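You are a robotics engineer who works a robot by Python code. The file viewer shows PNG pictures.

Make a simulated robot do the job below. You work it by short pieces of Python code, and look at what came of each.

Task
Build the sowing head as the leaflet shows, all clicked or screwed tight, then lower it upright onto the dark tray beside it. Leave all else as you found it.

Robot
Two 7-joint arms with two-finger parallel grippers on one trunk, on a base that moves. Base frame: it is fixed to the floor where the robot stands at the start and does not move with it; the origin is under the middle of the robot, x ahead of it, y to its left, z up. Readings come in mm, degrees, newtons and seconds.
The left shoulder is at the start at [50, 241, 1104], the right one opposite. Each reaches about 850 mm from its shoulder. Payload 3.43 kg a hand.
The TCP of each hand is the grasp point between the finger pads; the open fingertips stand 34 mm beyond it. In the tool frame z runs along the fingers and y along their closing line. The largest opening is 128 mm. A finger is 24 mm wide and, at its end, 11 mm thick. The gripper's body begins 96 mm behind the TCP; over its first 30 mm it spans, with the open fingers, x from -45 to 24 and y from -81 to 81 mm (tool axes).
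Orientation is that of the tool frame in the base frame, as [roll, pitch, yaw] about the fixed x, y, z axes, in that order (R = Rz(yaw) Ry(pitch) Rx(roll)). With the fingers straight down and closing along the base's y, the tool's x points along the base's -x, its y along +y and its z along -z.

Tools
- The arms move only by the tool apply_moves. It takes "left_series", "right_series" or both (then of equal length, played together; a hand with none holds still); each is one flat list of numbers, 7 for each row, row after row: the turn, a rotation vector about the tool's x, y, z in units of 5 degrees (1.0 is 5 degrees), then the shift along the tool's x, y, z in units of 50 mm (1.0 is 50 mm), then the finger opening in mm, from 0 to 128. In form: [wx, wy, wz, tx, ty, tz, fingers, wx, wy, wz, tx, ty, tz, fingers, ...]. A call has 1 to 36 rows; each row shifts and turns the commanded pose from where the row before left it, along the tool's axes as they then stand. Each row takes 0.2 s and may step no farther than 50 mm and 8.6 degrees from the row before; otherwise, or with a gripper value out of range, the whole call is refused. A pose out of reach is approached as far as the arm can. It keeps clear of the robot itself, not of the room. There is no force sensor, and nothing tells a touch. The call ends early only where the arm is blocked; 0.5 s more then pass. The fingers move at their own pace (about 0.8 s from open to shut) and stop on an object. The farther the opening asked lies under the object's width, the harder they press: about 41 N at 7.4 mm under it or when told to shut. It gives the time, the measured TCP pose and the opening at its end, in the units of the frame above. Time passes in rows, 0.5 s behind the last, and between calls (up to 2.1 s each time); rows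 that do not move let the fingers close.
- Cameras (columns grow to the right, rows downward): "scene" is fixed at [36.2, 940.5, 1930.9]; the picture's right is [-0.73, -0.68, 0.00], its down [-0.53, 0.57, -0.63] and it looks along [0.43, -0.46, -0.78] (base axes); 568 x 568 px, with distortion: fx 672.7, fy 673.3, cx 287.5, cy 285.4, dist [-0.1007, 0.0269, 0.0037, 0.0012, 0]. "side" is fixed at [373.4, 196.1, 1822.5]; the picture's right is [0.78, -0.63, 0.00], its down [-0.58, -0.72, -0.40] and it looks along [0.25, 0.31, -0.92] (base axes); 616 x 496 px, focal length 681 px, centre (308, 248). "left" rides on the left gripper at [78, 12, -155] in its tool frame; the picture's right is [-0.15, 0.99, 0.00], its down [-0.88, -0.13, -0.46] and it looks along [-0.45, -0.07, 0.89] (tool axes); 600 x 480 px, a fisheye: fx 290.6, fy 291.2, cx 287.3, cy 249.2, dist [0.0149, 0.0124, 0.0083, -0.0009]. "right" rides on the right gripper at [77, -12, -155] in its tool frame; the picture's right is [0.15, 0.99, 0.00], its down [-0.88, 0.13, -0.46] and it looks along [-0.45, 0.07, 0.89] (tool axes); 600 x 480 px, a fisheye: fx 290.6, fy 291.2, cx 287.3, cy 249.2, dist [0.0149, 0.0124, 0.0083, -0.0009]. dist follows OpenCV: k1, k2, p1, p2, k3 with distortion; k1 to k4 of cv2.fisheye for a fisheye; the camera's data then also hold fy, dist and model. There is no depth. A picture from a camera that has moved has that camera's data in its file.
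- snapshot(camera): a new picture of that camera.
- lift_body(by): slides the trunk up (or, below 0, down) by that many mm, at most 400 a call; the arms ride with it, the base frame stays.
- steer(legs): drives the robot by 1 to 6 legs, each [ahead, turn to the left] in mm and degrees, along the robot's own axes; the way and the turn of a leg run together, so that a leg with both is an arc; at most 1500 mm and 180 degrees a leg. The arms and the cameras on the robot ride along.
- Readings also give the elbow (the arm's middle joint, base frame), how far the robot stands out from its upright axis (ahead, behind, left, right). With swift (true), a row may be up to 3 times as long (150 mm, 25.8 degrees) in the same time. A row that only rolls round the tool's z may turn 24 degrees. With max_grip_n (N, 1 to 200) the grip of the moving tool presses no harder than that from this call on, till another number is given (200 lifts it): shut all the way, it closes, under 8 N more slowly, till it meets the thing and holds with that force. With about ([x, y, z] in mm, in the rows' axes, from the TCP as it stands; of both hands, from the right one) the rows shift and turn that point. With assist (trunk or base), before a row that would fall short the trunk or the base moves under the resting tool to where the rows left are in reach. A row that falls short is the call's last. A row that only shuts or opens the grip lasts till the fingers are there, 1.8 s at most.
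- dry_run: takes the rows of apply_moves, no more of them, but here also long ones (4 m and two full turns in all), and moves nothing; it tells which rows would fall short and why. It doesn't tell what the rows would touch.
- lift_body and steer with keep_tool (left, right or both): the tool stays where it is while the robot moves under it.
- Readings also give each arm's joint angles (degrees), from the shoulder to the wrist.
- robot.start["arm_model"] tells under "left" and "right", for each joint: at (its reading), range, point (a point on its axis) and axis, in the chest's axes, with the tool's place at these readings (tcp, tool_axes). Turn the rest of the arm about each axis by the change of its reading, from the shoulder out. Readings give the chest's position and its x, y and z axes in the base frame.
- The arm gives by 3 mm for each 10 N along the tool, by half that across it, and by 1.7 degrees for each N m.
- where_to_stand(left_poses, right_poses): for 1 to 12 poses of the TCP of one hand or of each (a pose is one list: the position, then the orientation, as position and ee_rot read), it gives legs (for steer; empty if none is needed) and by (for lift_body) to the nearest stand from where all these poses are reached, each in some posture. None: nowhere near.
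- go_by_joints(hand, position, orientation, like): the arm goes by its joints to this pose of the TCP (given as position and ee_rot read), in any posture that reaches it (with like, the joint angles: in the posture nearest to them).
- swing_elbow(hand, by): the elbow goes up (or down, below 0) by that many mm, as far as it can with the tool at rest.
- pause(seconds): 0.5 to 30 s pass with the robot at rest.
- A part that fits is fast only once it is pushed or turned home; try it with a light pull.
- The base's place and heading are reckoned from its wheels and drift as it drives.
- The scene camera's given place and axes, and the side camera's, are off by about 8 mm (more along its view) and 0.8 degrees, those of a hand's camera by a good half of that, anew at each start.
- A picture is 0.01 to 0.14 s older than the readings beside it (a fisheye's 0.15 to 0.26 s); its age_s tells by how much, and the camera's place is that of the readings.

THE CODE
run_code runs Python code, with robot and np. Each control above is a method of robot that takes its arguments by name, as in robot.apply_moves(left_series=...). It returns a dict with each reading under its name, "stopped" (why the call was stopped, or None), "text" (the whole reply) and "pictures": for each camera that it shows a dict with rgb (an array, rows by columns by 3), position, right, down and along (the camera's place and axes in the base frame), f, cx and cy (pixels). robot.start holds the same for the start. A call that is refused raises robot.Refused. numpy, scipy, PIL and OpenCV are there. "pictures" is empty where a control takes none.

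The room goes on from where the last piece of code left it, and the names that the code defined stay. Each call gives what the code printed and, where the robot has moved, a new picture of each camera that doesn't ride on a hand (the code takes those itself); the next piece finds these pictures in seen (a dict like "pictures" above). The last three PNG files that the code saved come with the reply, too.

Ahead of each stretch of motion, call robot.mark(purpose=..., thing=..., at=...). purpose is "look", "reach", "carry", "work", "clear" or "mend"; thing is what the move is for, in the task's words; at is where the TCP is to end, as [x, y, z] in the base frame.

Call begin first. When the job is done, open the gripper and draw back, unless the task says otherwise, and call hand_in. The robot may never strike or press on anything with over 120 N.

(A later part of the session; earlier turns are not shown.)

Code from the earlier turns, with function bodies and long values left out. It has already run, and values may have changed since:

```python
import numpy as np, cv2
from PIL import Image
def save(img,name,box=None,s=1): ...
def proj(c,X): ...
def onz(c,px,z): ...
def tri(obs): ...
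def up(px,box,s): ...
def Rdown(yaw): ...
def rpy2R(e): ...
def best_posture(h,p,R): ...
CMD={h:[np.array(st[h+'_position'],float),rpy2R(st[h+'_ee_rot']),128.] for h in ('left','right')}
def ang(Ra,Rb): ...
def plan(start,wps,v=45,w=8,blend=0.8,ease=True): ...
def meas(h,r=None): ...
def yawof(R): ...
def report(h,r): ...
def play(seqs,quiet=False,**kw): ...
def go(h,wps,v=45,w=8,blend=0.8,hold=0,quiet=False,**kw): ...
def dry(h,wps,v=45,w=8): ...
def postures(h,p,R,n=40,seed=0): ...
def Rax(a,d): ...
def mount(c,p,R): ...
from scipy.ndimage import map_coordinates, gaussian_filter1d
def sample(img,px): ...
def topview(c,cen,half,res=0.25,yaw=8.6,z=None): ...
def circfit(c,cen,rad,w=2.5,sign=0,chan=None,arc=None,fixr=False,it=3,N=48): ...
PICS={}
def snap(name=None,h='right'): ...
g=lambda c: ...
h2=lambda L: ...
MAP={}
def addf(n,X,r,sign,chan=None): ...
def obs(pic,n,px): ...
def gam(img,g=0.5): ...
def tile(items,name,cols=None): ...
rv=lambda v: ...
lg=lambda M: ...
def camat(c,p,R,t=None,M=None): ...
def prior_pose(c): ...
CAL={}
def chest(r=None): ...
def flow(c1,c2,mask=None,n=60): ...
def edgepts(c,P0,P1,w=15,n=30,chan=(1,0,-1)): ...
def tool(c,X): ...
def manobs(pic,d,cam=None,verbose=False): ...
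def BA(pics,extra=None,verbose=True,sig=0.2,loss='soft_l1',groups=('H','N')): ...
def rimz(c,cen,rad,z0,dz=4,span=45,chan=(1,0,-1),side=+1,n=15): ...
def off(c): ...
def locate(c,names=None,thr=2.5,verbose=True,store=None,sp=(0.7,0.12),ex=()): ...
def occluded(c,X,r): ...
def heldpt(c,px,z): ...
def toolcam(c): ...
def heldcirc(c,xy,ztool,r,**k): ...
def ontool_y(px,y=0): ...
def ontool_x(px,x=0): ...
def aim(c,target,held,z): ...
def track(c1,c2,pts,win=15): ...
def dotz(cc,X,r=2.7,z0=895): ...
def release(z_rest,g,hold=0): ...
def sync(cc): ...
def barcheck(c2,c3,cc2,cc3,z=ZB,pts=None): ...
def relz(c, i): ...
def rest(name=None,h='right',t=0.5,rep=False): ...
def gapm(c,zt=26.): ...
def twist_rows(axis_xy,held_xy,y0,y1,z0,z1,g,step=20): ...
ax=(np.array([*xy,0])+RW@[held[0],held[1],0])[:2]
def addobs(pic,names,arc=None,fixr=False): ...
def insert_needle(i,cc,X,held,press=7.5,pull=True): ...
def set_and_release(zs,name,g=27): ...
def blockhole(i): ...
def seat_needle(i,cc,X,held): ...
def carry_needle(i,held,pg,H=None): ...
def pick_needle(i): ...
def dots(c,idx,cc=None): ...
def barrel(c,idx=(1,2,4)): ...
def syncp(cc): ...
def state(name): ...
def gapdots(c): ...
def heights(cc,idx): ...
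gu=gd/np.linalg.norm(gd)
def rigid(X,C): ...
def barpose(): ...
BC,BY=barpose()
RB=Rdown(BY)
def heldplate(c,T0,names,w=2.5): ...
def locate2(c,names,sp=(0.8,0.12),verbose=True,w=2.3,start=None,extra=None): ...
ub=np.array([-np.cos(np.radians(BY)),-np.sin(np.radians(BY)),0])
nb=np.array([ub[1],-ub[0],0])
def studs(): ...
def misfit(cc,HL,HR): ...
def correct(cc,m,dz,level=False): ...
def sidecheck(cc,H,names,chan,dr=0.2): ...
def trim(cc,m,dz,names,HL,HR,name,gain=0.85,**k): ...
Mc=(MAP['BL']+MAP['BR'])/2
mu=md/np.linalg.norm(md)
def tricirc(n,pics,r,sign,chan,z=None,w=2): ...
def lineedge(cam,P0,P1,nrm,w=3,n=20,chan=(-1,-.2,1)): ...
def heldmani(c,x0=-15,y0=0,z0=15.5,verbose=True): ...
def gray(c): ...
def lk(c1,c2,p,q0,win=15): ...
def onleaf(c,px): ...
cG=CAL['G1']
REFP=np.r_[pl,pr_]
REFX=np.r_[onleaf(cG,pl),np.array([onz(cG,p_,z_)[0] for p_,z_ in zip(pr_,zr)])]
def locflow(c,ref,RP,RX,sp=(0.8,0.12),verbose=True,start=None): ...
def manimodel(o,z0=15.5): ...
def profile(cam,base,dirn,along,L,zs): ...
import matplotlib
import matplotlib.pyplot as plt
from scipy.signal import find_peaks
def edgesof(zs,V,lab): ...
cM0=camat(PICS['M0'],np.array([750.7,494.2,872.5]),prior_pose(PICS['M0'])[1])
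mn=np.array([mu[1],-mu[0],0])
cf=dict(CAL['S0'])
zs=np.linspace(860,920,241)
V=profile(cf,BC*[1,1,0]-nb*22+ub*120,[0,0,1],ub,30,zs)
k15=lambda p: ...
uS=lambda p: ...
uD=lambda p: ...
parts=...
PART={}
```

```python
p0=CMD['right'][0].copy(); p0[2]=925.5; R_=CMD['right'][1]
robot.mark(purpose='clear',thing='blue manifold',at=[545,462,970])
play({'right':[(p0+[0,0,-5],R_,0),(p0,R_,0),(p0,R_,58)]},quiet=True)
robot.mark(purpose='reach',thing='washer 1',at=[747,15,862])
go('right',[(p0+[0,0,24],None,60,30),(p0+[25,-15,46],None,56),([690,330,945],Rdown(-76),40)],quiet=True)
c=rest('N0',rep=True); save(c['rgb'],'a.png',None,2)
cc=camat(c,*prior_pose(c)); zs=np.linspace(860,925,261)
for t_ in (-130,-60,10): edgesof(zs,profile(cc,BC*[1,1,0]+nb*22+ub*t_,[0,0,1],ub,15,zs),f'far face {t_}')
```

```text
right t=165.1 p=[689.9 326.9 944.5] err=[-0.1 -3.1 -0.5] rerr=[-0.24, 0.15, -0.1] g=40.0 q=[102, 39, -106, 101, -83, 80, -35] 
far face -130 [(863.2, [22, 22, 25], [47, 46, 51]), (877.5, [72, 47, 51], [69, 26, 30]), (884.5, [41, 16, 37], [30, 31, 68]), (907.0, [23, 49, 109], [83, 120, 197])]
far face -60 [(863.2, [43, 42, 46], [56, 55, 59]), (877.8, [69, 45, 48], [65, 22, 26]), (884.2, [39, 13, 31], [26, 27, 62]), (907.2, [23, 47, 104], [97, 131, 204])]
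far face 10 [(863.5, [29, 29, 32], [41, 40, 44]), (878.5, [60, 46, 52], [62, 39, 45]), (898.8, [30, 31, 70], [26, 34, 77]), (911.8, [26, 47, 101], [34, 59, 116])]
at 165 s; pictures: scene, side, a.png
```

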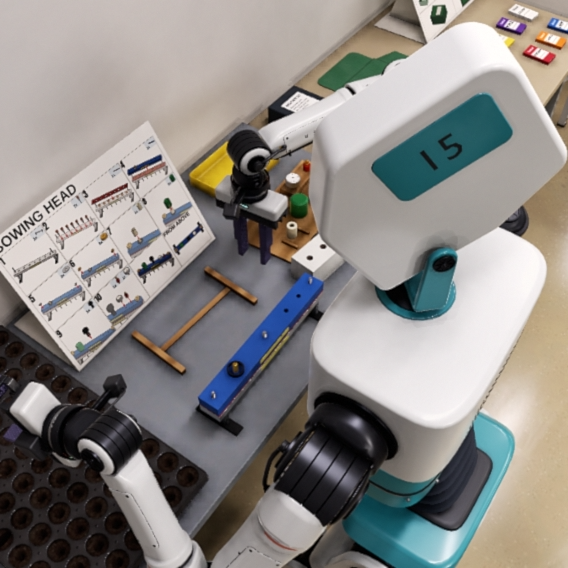

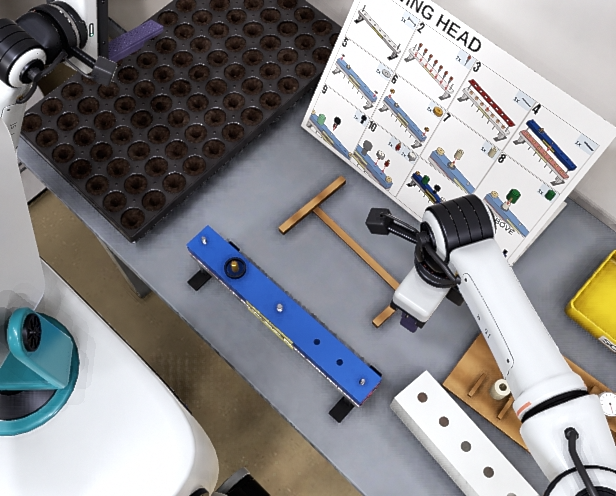

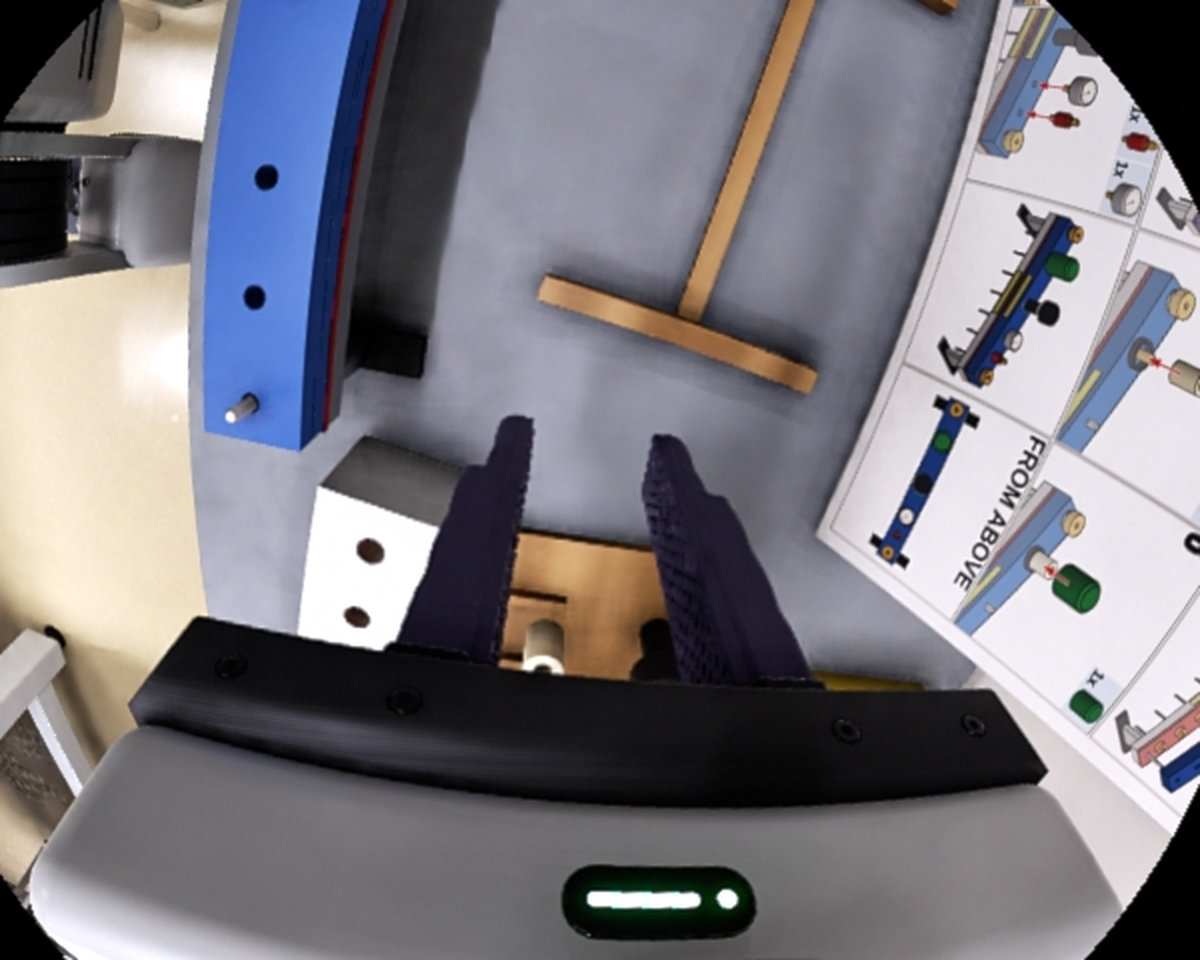

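```python
addf('M1',[*(BC-ub*70+nb*.6)[:2],910],4.25,1,[0,0,1]); addf('M2',[*(BC-ub*111.9+nb*.6)[:2],910],4.25,1,[0,0,1])
cc=locate2(c,['O1','O2'],w=3)
def sideview(cam,cen,along,L,z0,z1,res=0.15):
    a,b=np.meshgrid(np.arange(-L,L,res),np.arange(z1,z0,-res))
    X=np.array(cen)*[1,1,0]+a.ravel()[:,None]*np.array(along)+b.ravel()[:,None]*[0,0,1]
    m_=proj(cam,X).astype(np.float32); return cv2.remap(cam['rgb'],m_[:,0].reshape(a.shape),m_[:,1].reshape(a.shape),cv2.INTER_CUBIC)
save(gam(sideview(cc,BC+nb*22-ub*90,-ub,95,855,925),.6),'a.png')
zs=np.linspace(860,925,261); V=profile(cc,BC*[1,1,0]+nb*22+ub*-90,[0,0,1],ub,30,zs); edgesof(zs,V,'far'); print(np.c_[zs,V][50:130:3].round().astype(int).tolist())
cf=dict(CAL['D0']); cf['rgb']=np.mean([robot.snapshot(camera='side')['pictures']['side']['rgb'] for _ in range(6)],0)
cs=dict(CAL['S0']); cs['rgb']=np.mean([robot.snapshot(camera='scene')['pictures']['scene']['rgb'] for _ in range(6)],0)
for n in ('M1','M2'):
    ob=[]
    for cam in (cc,cf,cs):
        X,r_,e=circfit(cam,MAP[n],4.25,w=3,sign=1,chan=[0,0,1]); ob.append((cam,proj(cam,X)[0]))
    X,e=tri(ob); print(n,X,e,'along/across',(X-BC)@ub,(X-BC)@nb)
```

```text
loc2 d [-0.58, -0.27, 0.26, -0.01, 0.02, -0.03] {'O1': [0.0, 0.0], 'O2': [-0.1, -0.0]} rejected [] extra rms 
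far [(865.5, [41, 41, 45], [55, 54, 59]), (879.2, [69, 46, 50], [68, 26, 29]), (886.0, [44, 15, 34], [31, 29, 65]), (908.8, [23, 48, 106], [94, 129, 203])]
[[872, 58, 57, 63], [873, 59, 56, 63], [874, 59, 56, 62], [875, 60, 55, 61], [876, 62, 55, 60], [876, 64, 53, 58], [877, 66, 51, 56], [878, 69, 48, 52], [878, 70, 43, 46], [879, 70, 36, 40], [880, 69, 30, 33], [881, 68, 24, 28], [882, 66, 19, 24], [882, 63, 16, 23], [883, 58, 14, 24], [884, 52, 13, 27], [884, 46, 14, 32], [885, 41, 17, 40], [886, 36, 21, 49], [887, 33, 26, 59], [888, 30, 30, 67], [888, 27, 33, 74], [889, 24, 35, 78], [890, 22, 36, 81], [890, 21, 37, 82], [891, 20, 37, 83], [892, 20, 37, 83]]
M1 [551.1 383.1 909.5] [0.1 0.3 0.4] along/across -69.49774986085745 0.544513861723228
M2 [557.4 341.5 910.1] [0.2 0.2 0.2] along/across -111.61180384465871 0.5818381309036713
at 165 s; pictures: a.png
```

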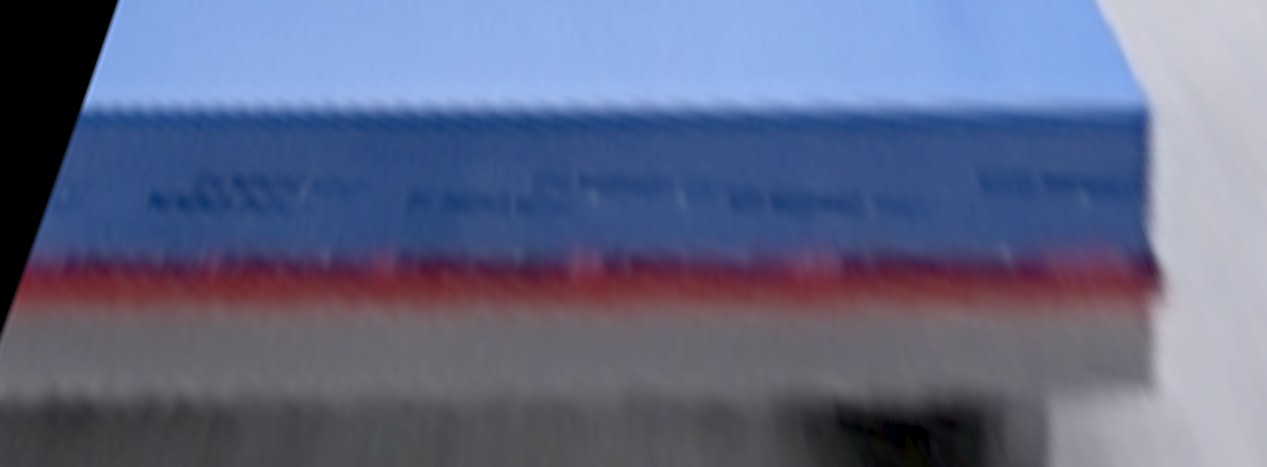

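```python
syncp(cc)
W=PART['W2']; RWa=Rdown(-67)
go('right',[([W[0]-5,W[1]+45,935],RWa,36),([W[0],W[1],912],None,36,35),([W[0],W[1],884],None,36,16)],quiet=True)
c=rest('N1',rep=True); save(c['rgb'],'a.png',None,2)
addf('U1',PART['U1'],3.0,1,[1,1,0]); addf('U2',PART['U2'],3.0,1,[1,1,0])
cc=locate2(c,['O4','O5','O6','O7','U1','U2']); CAL['N1']=cc
print(circfit(cc,W,12,w=3,sign=1,chan=[1,0,-1]),circfit(cc,W,4,w=2,sign=-1,chan=[1,0,-1]),circfit(cc,PART['U1'],15,w=2,sign=0))
```

```text
right t=168.4 p=[743.5  16.3 883.8] err=[-3.2  1.4 -0.2] rerr=[-0.13, 0.05, -0.4] g=36.4 q=[97, 68, -112, 80, -85, 76, -94] 
loc2 d [1.32, 0.84, -0.18, -0.04, 0.06, 0.19] {'O4': [0.1, 0.2], 'O5': [-0.0, -0.3], 'O6': [-0.1, 0.2], 'O7': [-0.1, 0.0], 'U1': [-0.1, -0.0], 'U2': [0.4, -0.1]} rejected [] extra rms 
(array([747.3,  14.9, 829.4]), np.float64(11.162639152559155), 0.06004275666805192) (array([747.3,  15.1, 829.4]), np.float64(3.0633841159745714), 0.06559568712939123) (array([761.6,  56.9, 841.7]), np.float64(13.772317422047601), 0.18144800953198104)
at 168 s; pictures: scene, side, a.png
```

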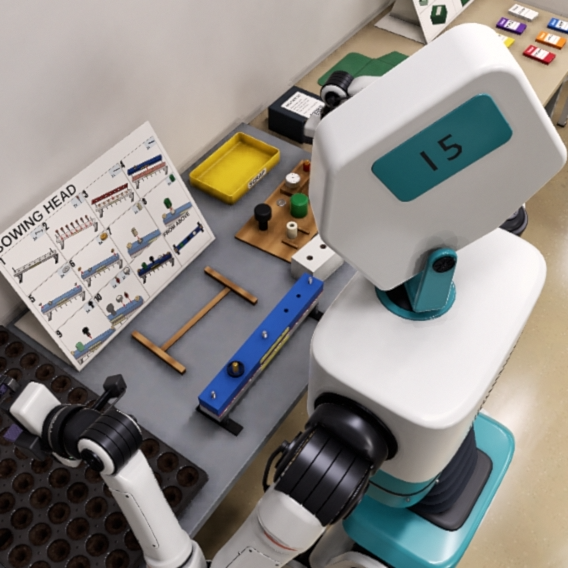

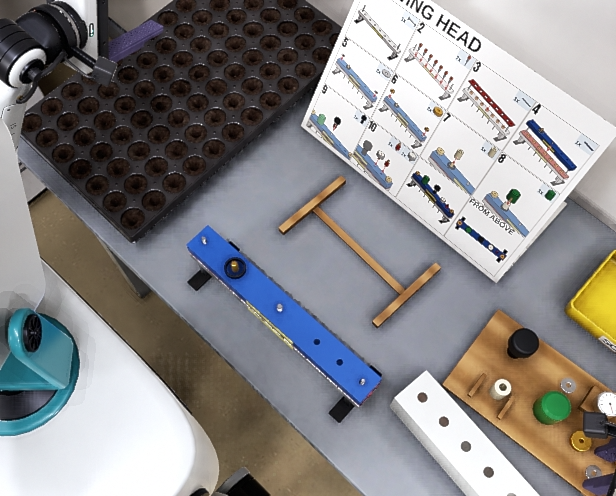

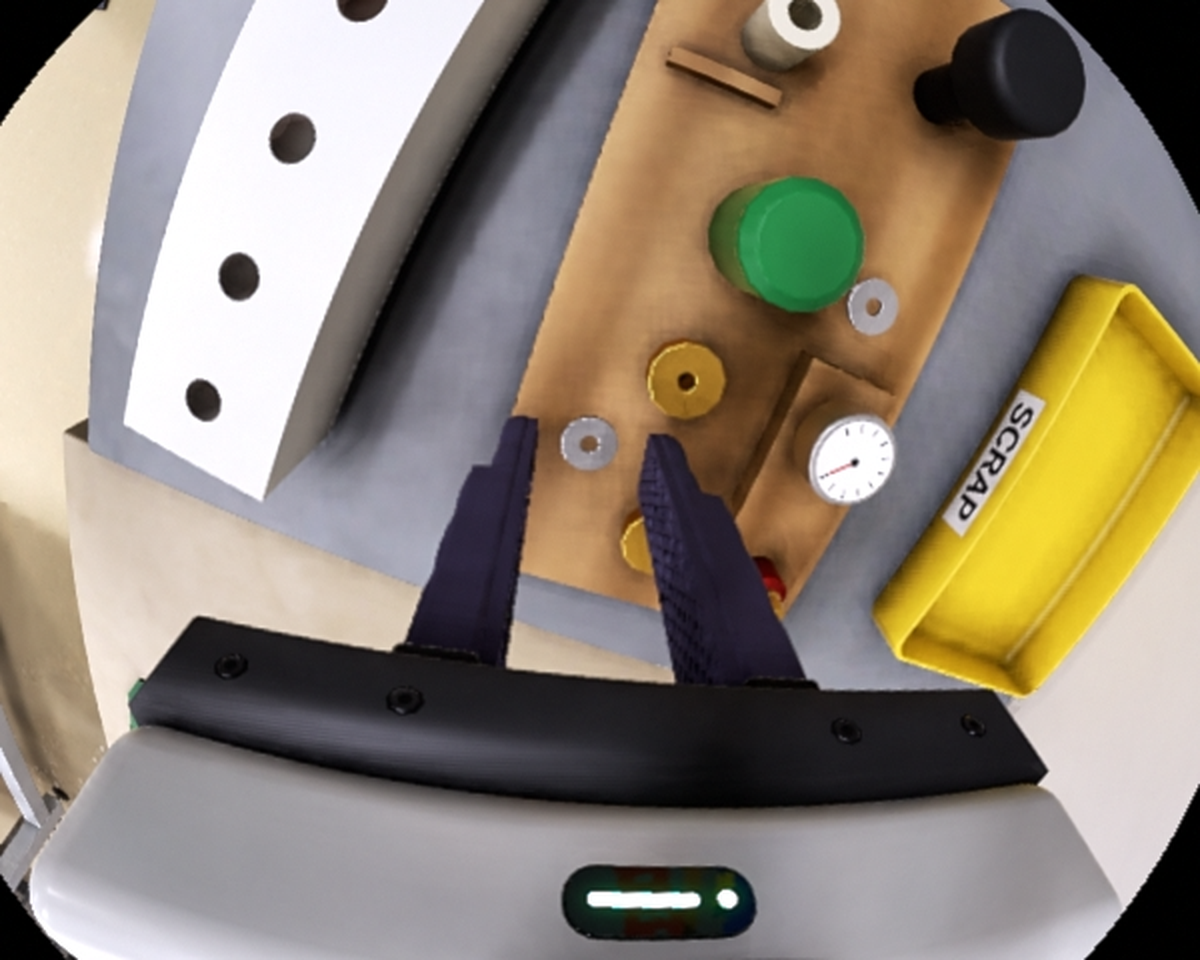

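```python
Wp=np.array([747.3,15.0,829.4]); syncp(cc)
go('right',[([Wp[0],Wp[1],868],None,32,12),([Wp[0],Wp[1],859.5],None,30,5)],quiet=True)
c=rest('N2',rep=True); cc=locate2(c,['O5','O6','O7','U1']); print(cc['P'][0],tool(cc,Wp))
```

```text
right t=170.6 p=[747.1  14.4 862.3] err=[-0.2 -0.6  2.8] rerr=[-0.18, -0.08, -0.2] g=29.8 q=[94, 67, -112, 78, -85, 72, -94] 
loc2 d [0.32, 0.09, 0.18, 0.01, 0.05, 0.03] {'O5': [-0.0, -0.2], 'O6': [0.1, 0.2], 'O7': [0.0, 0.0], 'U1': [-0.1, -0.0]} rejected [] extra rms 
[747.4  14.7 862.3] [ 0.4  0.  32.9]
at 171 s; pictures: scene, side
```

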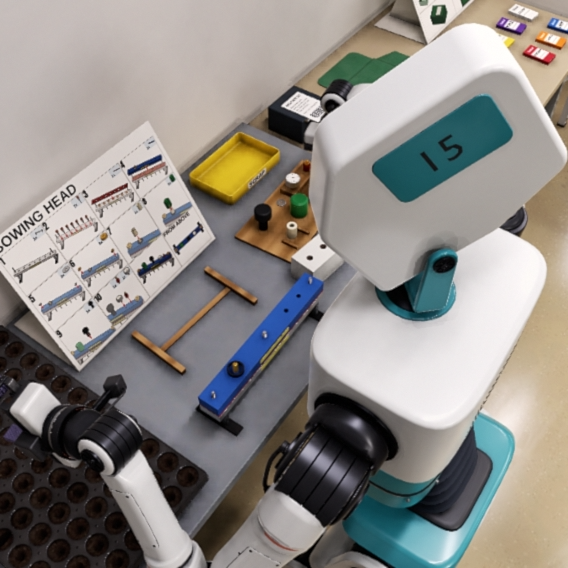

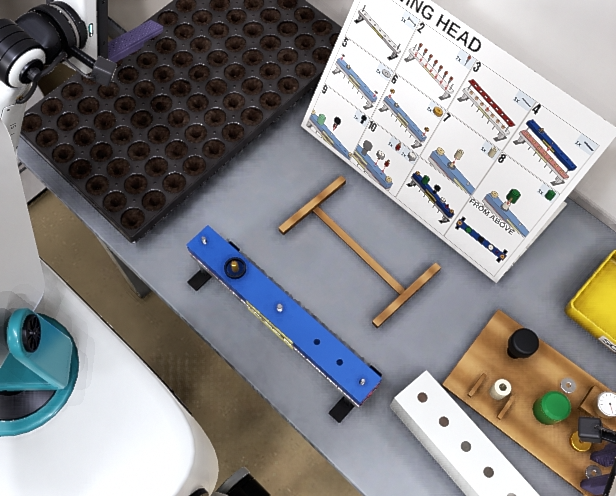

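```python
p0=CMD['right'][0].copy(); p0[2]=860.8; R_=CMD['right'][1]
play({'right':[(p0,R_,29),(p0,R_,0)]},max_grip_n=15)
robot.mark(purpose='carry',thing='washer 1',at=[518,602,945])
go('right',[(p0+[0,0,8],None,0,6),(p0+[0,0,30],None,0,20)],quiet=True)
c=rest('N3',rep=True); save(c['rgb'],'a.png',(230,160,370,290),7)
print(heldcirc(c,(0,0),32,11,w=3,sign=0,arc=[(-50,50),(130,230)]),heldcirc(c,(0,0),32,3.4,w=2,sign=0))
```

```text
right t=172.3 p=[747.   14.6 861.1] err=[-0.3 -0.4  0.3] rerr=[-0.0, 0.0, -0.4] g=19.9 q=[94, 67, -112, 78, -85, 72, -94] 
right t=174.2 p=[747.9  12.7 890.9] err=[ 0.6 -2.3  0.1] rerr=[-0.0, 0.0, -0.4] g=19.9 q=[97, 68, -110, 79, -85, 77, -94] 
(array([ 0.6,  0.1, 32. ]), np.float64(11.004340814786207), 0.12008548233542893) (array([ 0.3, -0.2, 32. ]), np.float64(3.4492238065291394), 0.12933476571454205)
at 174 s; pictures: scene, side, a.png
```

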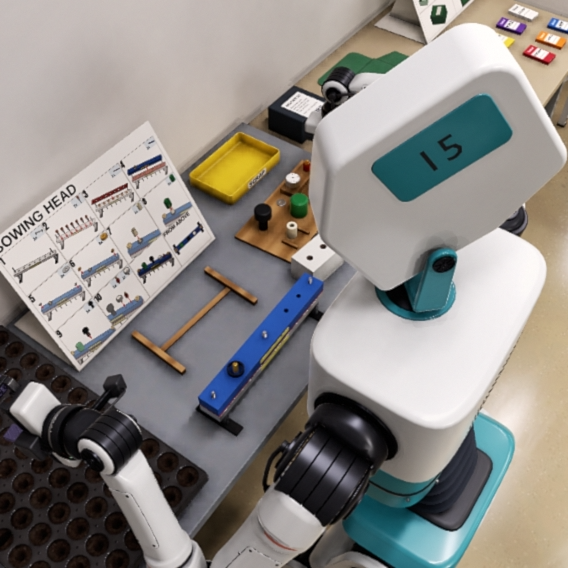

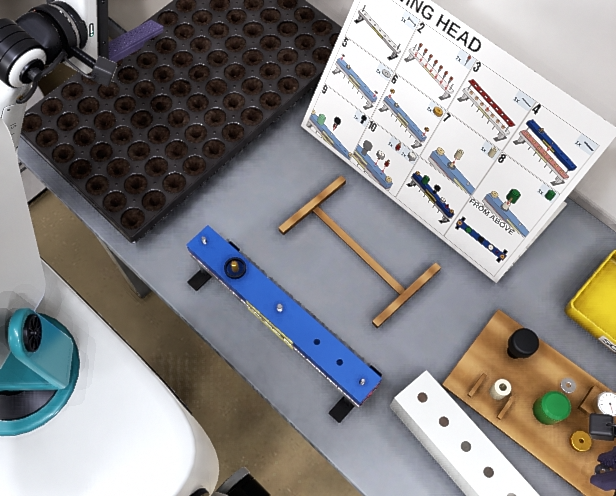

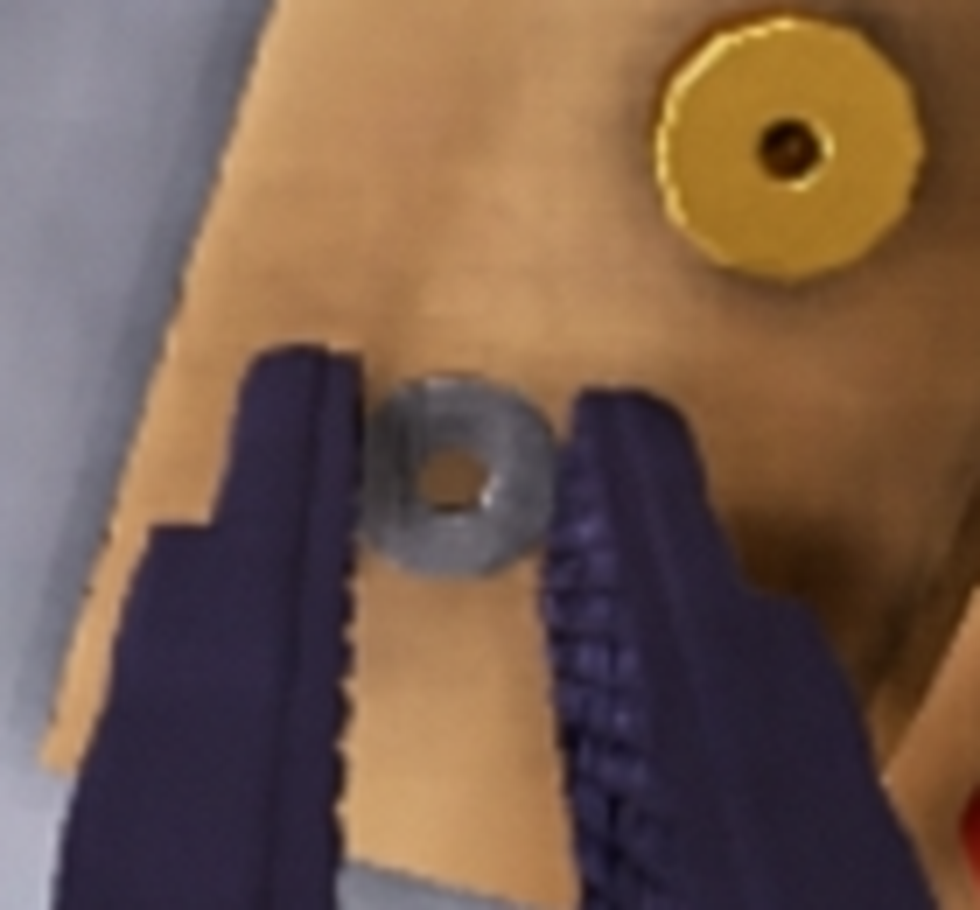

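```python
hw=np.array([0.45,-0.05,32.])
SL,SR=studs(); p0=CMD['right'][0].copy()
T=SL-ub*18; T[2]=963
go('right',[(p0+[-5,15,60],None,0,35),([690,190,978],RB,0),(T+[26,-45,16],RB,0),(T+[6,-12,8],None,0,25),(T,None,0,12)],v=46,quiet=True)
c=rest('N4',rep=True); save(c['rgb'],'a.png',(220,100,380,290),6)
```

```text
right t=178.7 p=[523.7 584.2 963.4] err=[ 3.2 -0.1  0.4] rerr=[-0.01, 0.1, -0.11] g=19.9 q=[104, -6, -100, 93, -76, 78, 7]
at 179 s; pictures: scene, side, a.png
```

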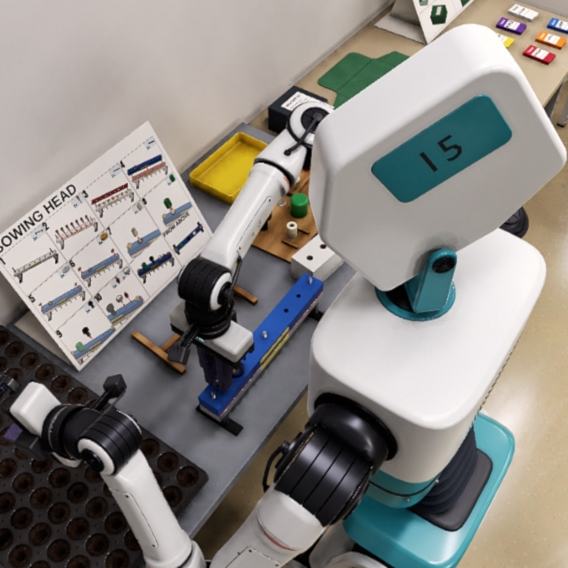

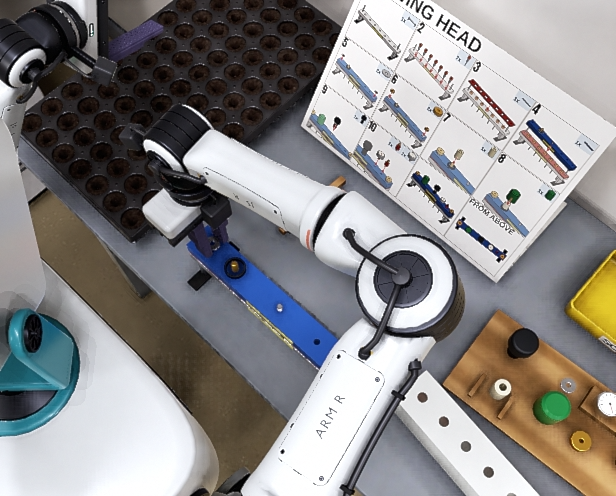

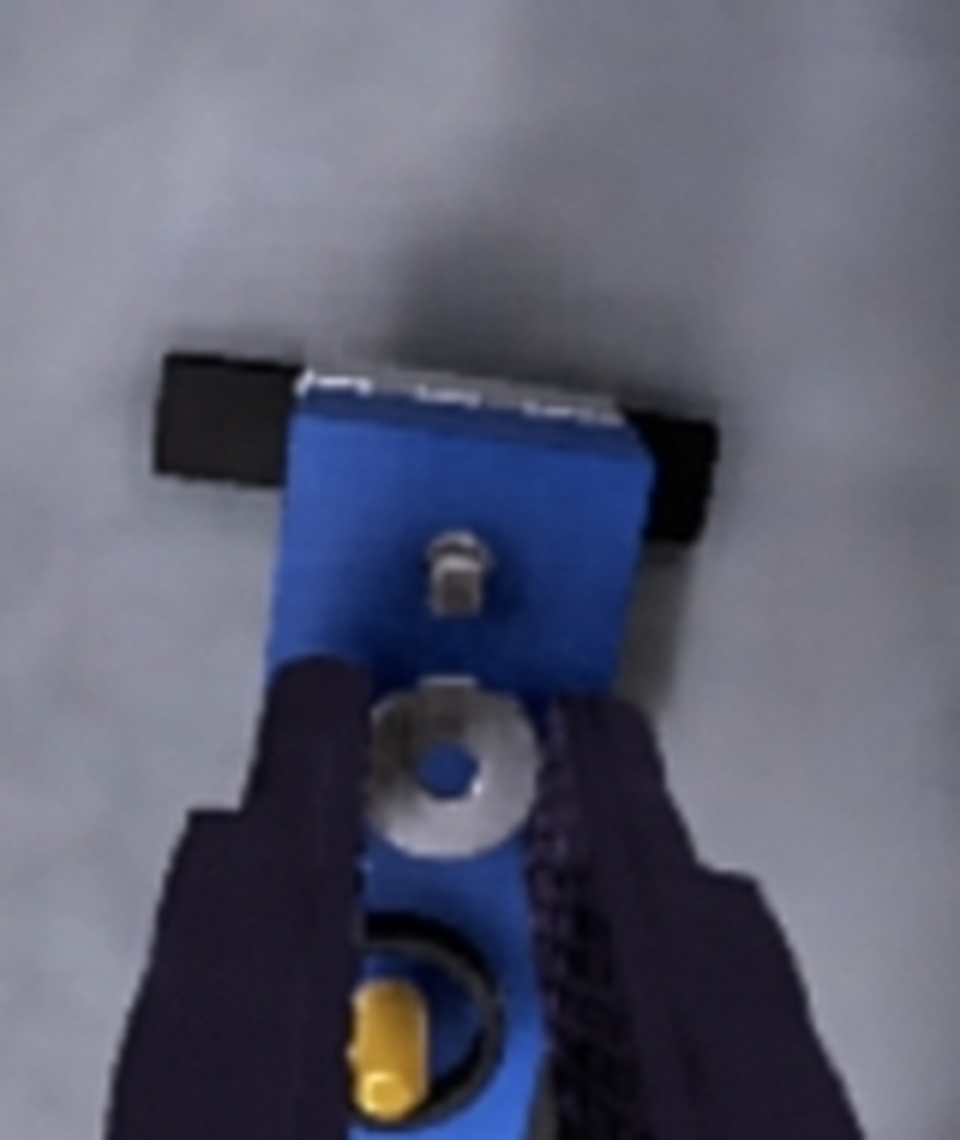

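```python
from PIL import ImageDraw
def overlay(cam,box,s,circles,name,g=0.7):
    im=Image.fromarray(gam(cam['rgb'],g)).crop(box); im=im.resize((im.width*s,im.height*s),Image.BICUBIC); d=ImageDraw.Draw(im)
    th=np.linspace(0,2*np.pi,37)
    for X,r_,col in circles:
        q=(proj(cam,np.array(X)+r_*np.c_[np.cos(th),np.sin(th),0*th])-box[:2]+.5)*s
        for a in q[:-1]: d.ellipse([a[0]-1,a[1]-1,a[0]+1,a[1]+1],fill=col)
    if name: im.save(name)
    return im
cc=camat(c,*prior_pose(c))
X,r_,e=circfit(cc,SL,3.0,w=2,sign=-1,chan=[1,.3,-.6],arc=[(-170,10)],fixr=True); print(X,X-SL,e)
Xb,r_,e=circfit(cc,[*SL[:2],910],3.4,w=2,sign=-1,chan=[1,.3,-.6],arc=[(20,170)],fixr=True); print(Xb,Xb-SL,e)
hw=heldcirc(c,(0,0),32,11,w=2,sign=0,arc=[(-50,50),(130,230)])[0]; hh=heldcirc(c,(0,0),32.8,3.3,w=2,sign=0); print(hw,hh)
p_,R_=cc['P']
overlay(cc,(270,175,325,250),14,[(X,3,'red'),([*X[:2],910],3,'yellow'),(p_+R_@hw,11,'lime'),(p_+R_@hw,3.4,'lime')],'a.png')
print(tool(cc,X))
```

```text
[517.4 603.6 924. ] [-0.4  1.5  0. ] 0.20106358910969058
[518.5 601.1 910. ] [  0.7  -1.  -14. ] 0.1470699372205717
[ 0.9 -0.6 32. ] (array([ 0.1, -0.2, 32.8]), np.float64(3.5085734589017963), 0.10776821387245361)
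[19.7 -2.1 38.5]
at 179 s; pictures: a.png
```

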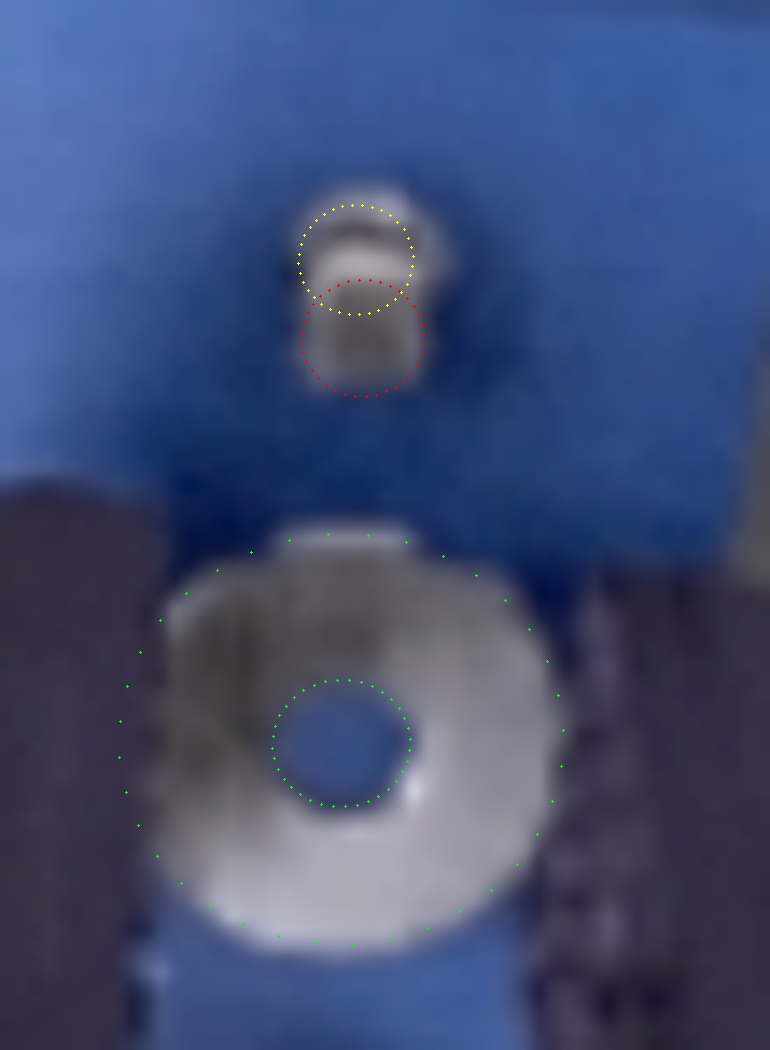

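```python
syncp(cc); p0=CMD['right'][0].copy(); R_=CMD['right'][1]
pn=p0+cc['P'][1]@[19.2,-1.9,2.5]
go('right',[(pn,None,0,9)],quiet=True)
c5=rest('N5',rep=True)
# local landmarks on the bar's left end, from the previous view
cN4=cc; LP=np.array([up(p_,(220,100),6) for p_ in [(166,354),(156,472),(718,422),(702,540),(292,415),(653,458)]]); LZ=[826,826,826,826,910,910]
LX=np.array([onz(cN4,p_,z_)[0] for p_,z_ in zip(LP,LZ)])
m_=np.zeros((480,600),np.uint8); m_[5:110,260:520]=255; pt=cv2.goodFeaturesToTrack(gray(cN4),25,0.05,10,mask=m_)[:,0]
m_=np.zeros((480,600),np.uint8); cv2.fillPoly(m_,[np.array([(545,190),(592,205),(592,330),(500,335)])],255); pl=cv2.goodFeaturesToTrack(gray(cN4),20,0.05,10,mask=m_)[:,0]
LP2=np.r_[pl,LP]; LX2=np.r_[onleaf(cN4,pl),LX]
cc=locflow(c5,cN4,LP2,LX2); SLx=X-ub*0.2; print('stud in tool',tool(cc,SLx))
overlay(cc,(270,195,325,255),14,[(SLx,2.4,'red')],'a.png')
```

```text
right t=180.1 p=[517.4 602.6 961.3] err=[-0.3 -0.5  1.3] rerr=[0.1, 0.01, -0.21] g=19.9 q=[104, -10, -100, 90, -76, 78, 6] 
flow d [-0.17, 0.67, -0.71, -0.03, 0.1, 0.15] n 24 mad 0.06 last [1 1 1 0 0] [[0.2, -0.0], [0.0, 0.1], [-0.1, -0.1], [-0.0, 0.3], [0.1, -0.2]]
stud in tool [-0.2  0.3 36.8]
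at 180 s; pictures: scene, side, a.png
```

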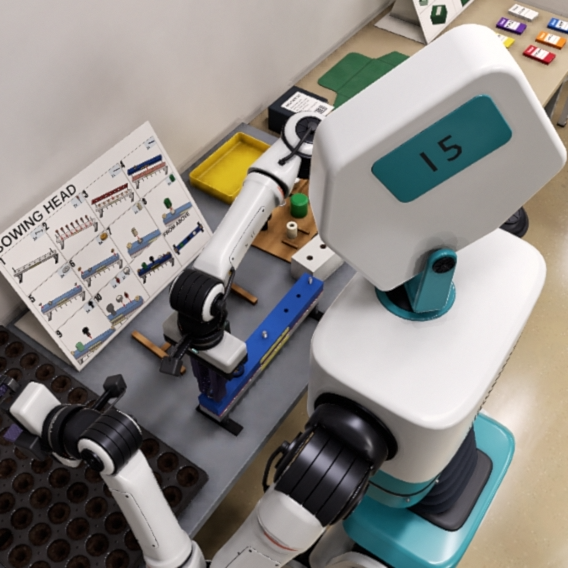

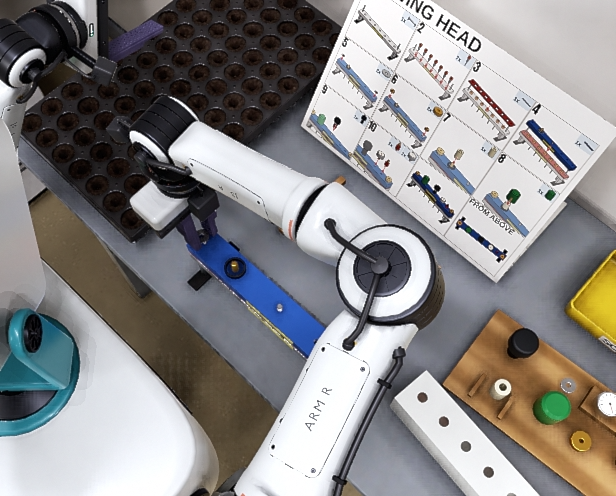

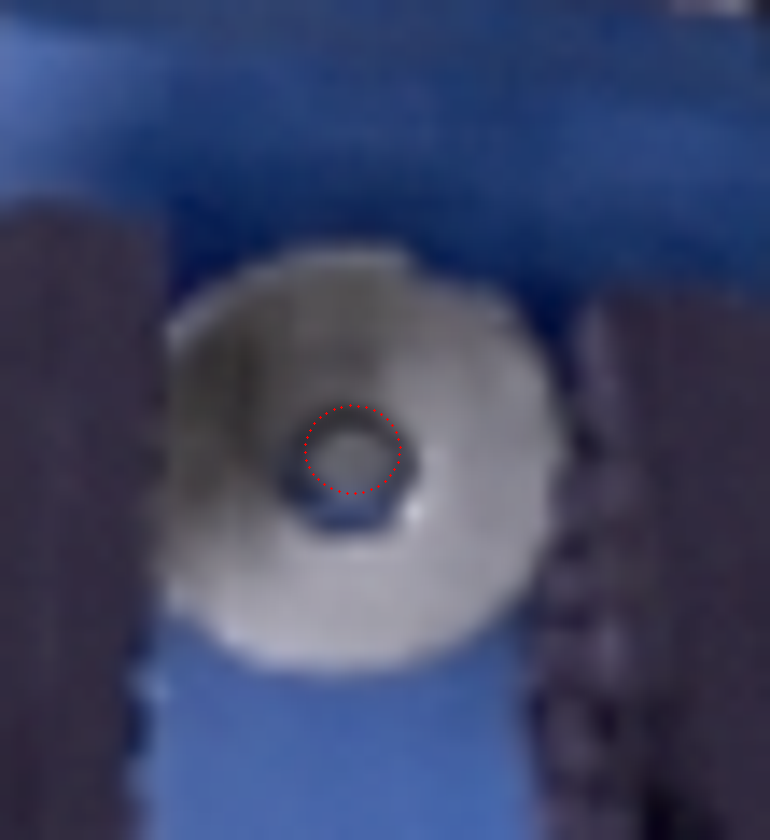

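```python
syncp(cc); p0=CMD['right'][0].copy(); pn=p0+cc['P'][1]@[-0.4,0.4,0]
go('right',[([pn[0],pn[1],954],None,0,3),([pn[0],pn[1],945],None,0,6)],quiet=True)
c6=rest('N6',rep=True); cc=locflow(c6,cN4,LP2,LX2); print('stud in tool',tool(cc,SLx))
overlay(cc,(270,195,325,255),14,[(SLx,2.4,'red')],'a.png')
```

```text
right t=182.0 p=[517.5 601.2 945.6] err=[-0.1 -2.1  0.6] rerr=[0.1, 0.01, -0.21] g=19.9 q=[103, -10, -101, 90, -77, 77, 7] 
flow d [0.01, 0.25, -0.55, -0.05, 0.06, 0.15] n 24 mad 0.07 last [1 1 1 0 0] [[0.0, -0.1], [-0.0, 0.1], [-0.0, -0.2], [-0.0, 0.4], [0.1, -0.1]]
stud in tool [ 1.1 -0.3 21.4]
at 182 s; pictures: scene, side, a.png
```

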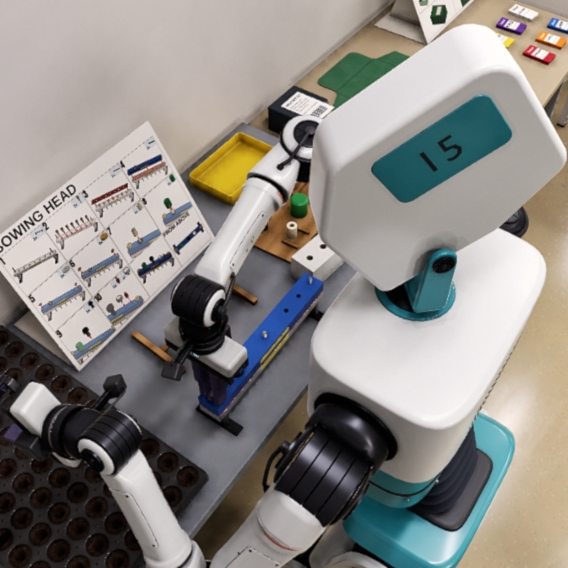

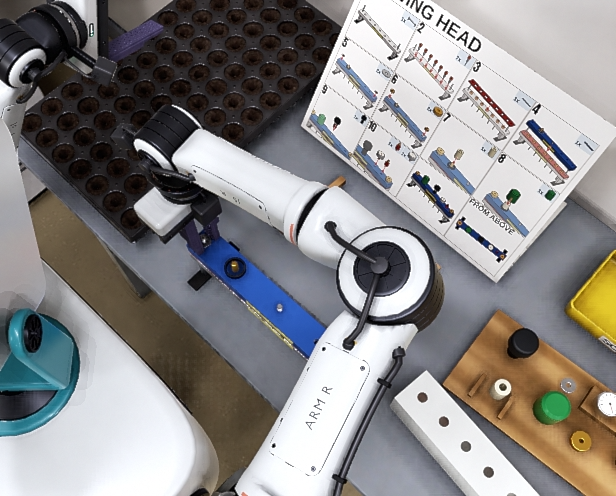

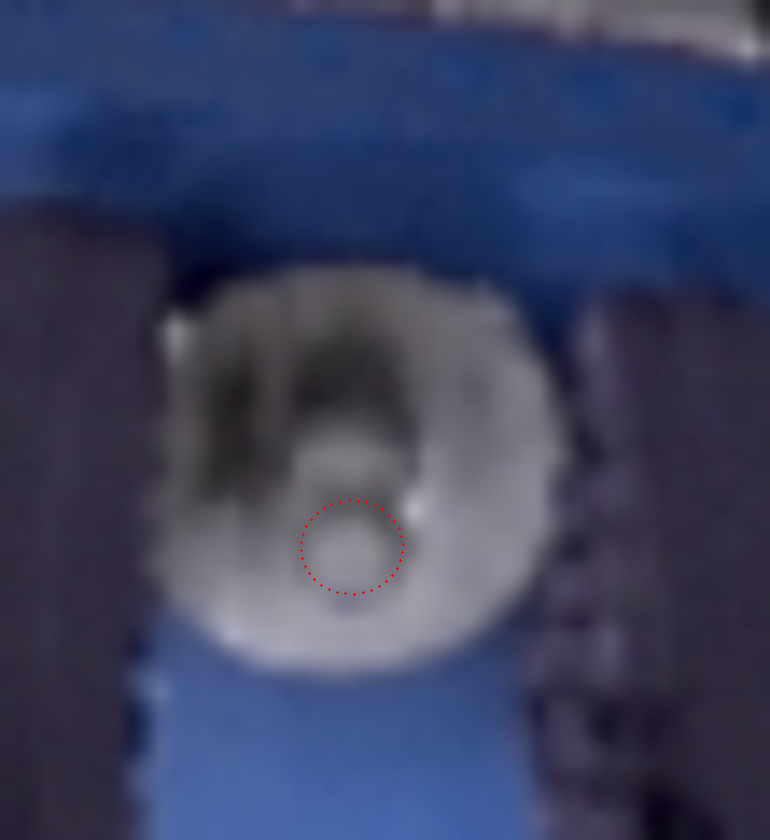

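```python
c1=CAL['N1']; CAL['N3']=locate2(PICS['N3'],['O4','O5','O6','O7','U1'],verbose=False); CAL['N2']=locate2(PICS['N2'],['O5','O6','O7','U1'],verbose=False)
print('washer',circfit(c1,PART['W1'],11,w=2.5,sign=1,chan=[1,0,-1],arc=[(-150,120)]))
for k in ('N1','P5','P6','P7'):
    print(k,'cap top',circfit(CAL[k],PART['CP']+[0,0,-3],18.5,w=3,sign=1,chan=[1,-1,0],arc=[(-60,70)],fixr=False))
print('cap foot',circfit(c1,[*PART['CP'][:2],828],19,w=3,sign=1,chan=[1,-1,0],arc=[(130,250)]))
print('block corner',tri([(c1,h2((812,356))),(CAL['P7'],up((640,96),(395,150),6)),(CAL['D0'],uD((1008,634)))]),tri([(c1,h2((894,394))),(CAL['P7'],up((797,133),(395,150),6)),(CAL['D0'],uD((1072,531)))]))
# finger outline (outer edge, +x side) from view N1, opening 36.4
for q in [(505,420),(492,463),(472,466),(455,495),(437,560),(408,640)]: print(q,ontool_x(h2(q),12))
ims=topview(c1,(790,110,840),(70,70),0.15,yaw=0); save(ims,'a.png')
```

```text
washer (array([810.8, 120.8, 829.5]), np.float64(11.218364284180854), 0.11626745739179523)
N1 cap top (array([759.6, 115. , 868.2]), np.float64(20.41651593788516), 0.08686807864757284)
P5 cap top (array([759.6, 114.3, 868.2]), np.float64(20.292701621023173), 0.1224370633793761)
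P6 cap top (array([759.6, 114.4, 868.2]), np.float64(19.878006872360736), 0.14285750085405624)
P7 cap top (array([759.7, 114.6, 868.2]), np.float64(20.207157198628916), 0.1469953793854799)
cap foot (array([760., 115., 828.]), np.float64(20.453341040859158), 0.08658394137534664)
block corner (array([795.4,  89.1, 843.8]), array([1.1, 0.4, 0.8])) (array([832.4,  97.5, 843.8]), array([0.7, 0.3, 0.5]))
(505, 420) [ 12.  -30.   26.8]
(492, 463) [ 12.  -29.7  -8.6]
(472, 466) [ 12.  -34.7 -12.1]
(455, 495) [ 12.  -36.  -29.8]
(437, 560) [ 12.  -34.5 -58.2]
(408, 640) [ 12.  -34.6 -82.6]
at 182 s; pictures: a.png
```

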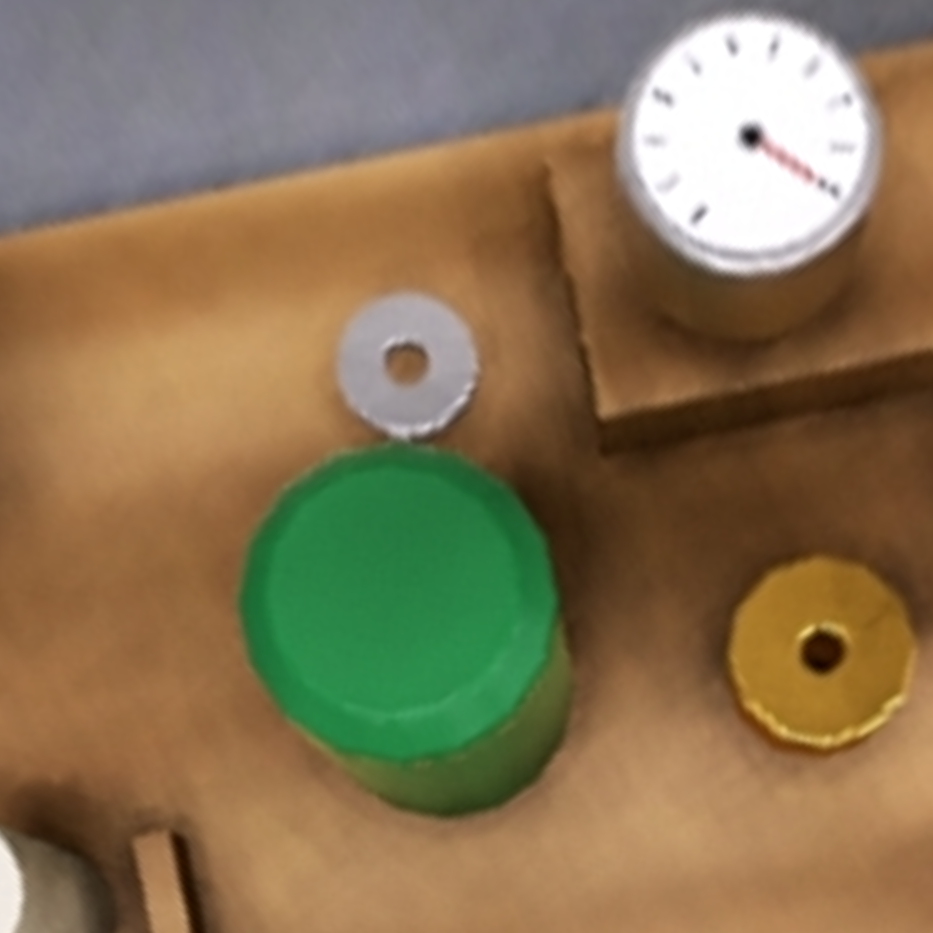

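```python
syncp(cc); p0=CMD['right'][0].copy(); R_=CMD['right'][1]
robot.mark(purpose='clear',thing='washer 1',at=[520,598,975])
play({'right':[(p0,R_,29)]},quiet=True)
Wp=np.array([810.8,120.8,830.]); RWb=Rdown(-83)
robot.mark(purpose='reach',thing='washer 2',at=[811,121,862])
go('right',[(p0+[0,0,20],None,29,25),(p0+[25,-25,36],None,29),([Wp[0]-20,Wp[1]+35,950],RWb,28),([Wp[0]+1,Wp[1],930],None,28,30),([Wp[0]+1,Wp[1],910],None,28,15)],v=47,quiet=True)
c=rest('N7',rep=True); save(c['rgb'],'a.png',None,2)
cc=locate2(c,['O1','O2','O3','O4','O5','U1']); X,r_,e=circfit(cc,Wp,11,w=3,sign=1,chan=[1,0,-1]); print(X,r_,e,tool(cc,X))
```

```text
right t=186.7 p=[810.9 119.5 910.4] err=[-0.9 -1.3  0.4] rerr=[0.21, -0.07, -0.0] g=28.9 q=[97, 50, -109, 69, -81, 79, -71] 
loc2 d [0.45, -0.15, 0.2, 0.01, 0.04, 0.15] {'O1': [0.1, 0.0], 'O2': [-0.0, 0.1], 'O3': [-0.1, 0.1], 'O4': [-0.1, -0.0], 'O5': [-0.1, -0.0], 'U1': [0.2, -0.1]} rejected [] extra rms 
[810.5 120.8 830. ] 11.047647673625852 0.07947817166830262 [ 0.4 -0.4 81. ]
at 187 s; pictures: scene, side, a.png
```

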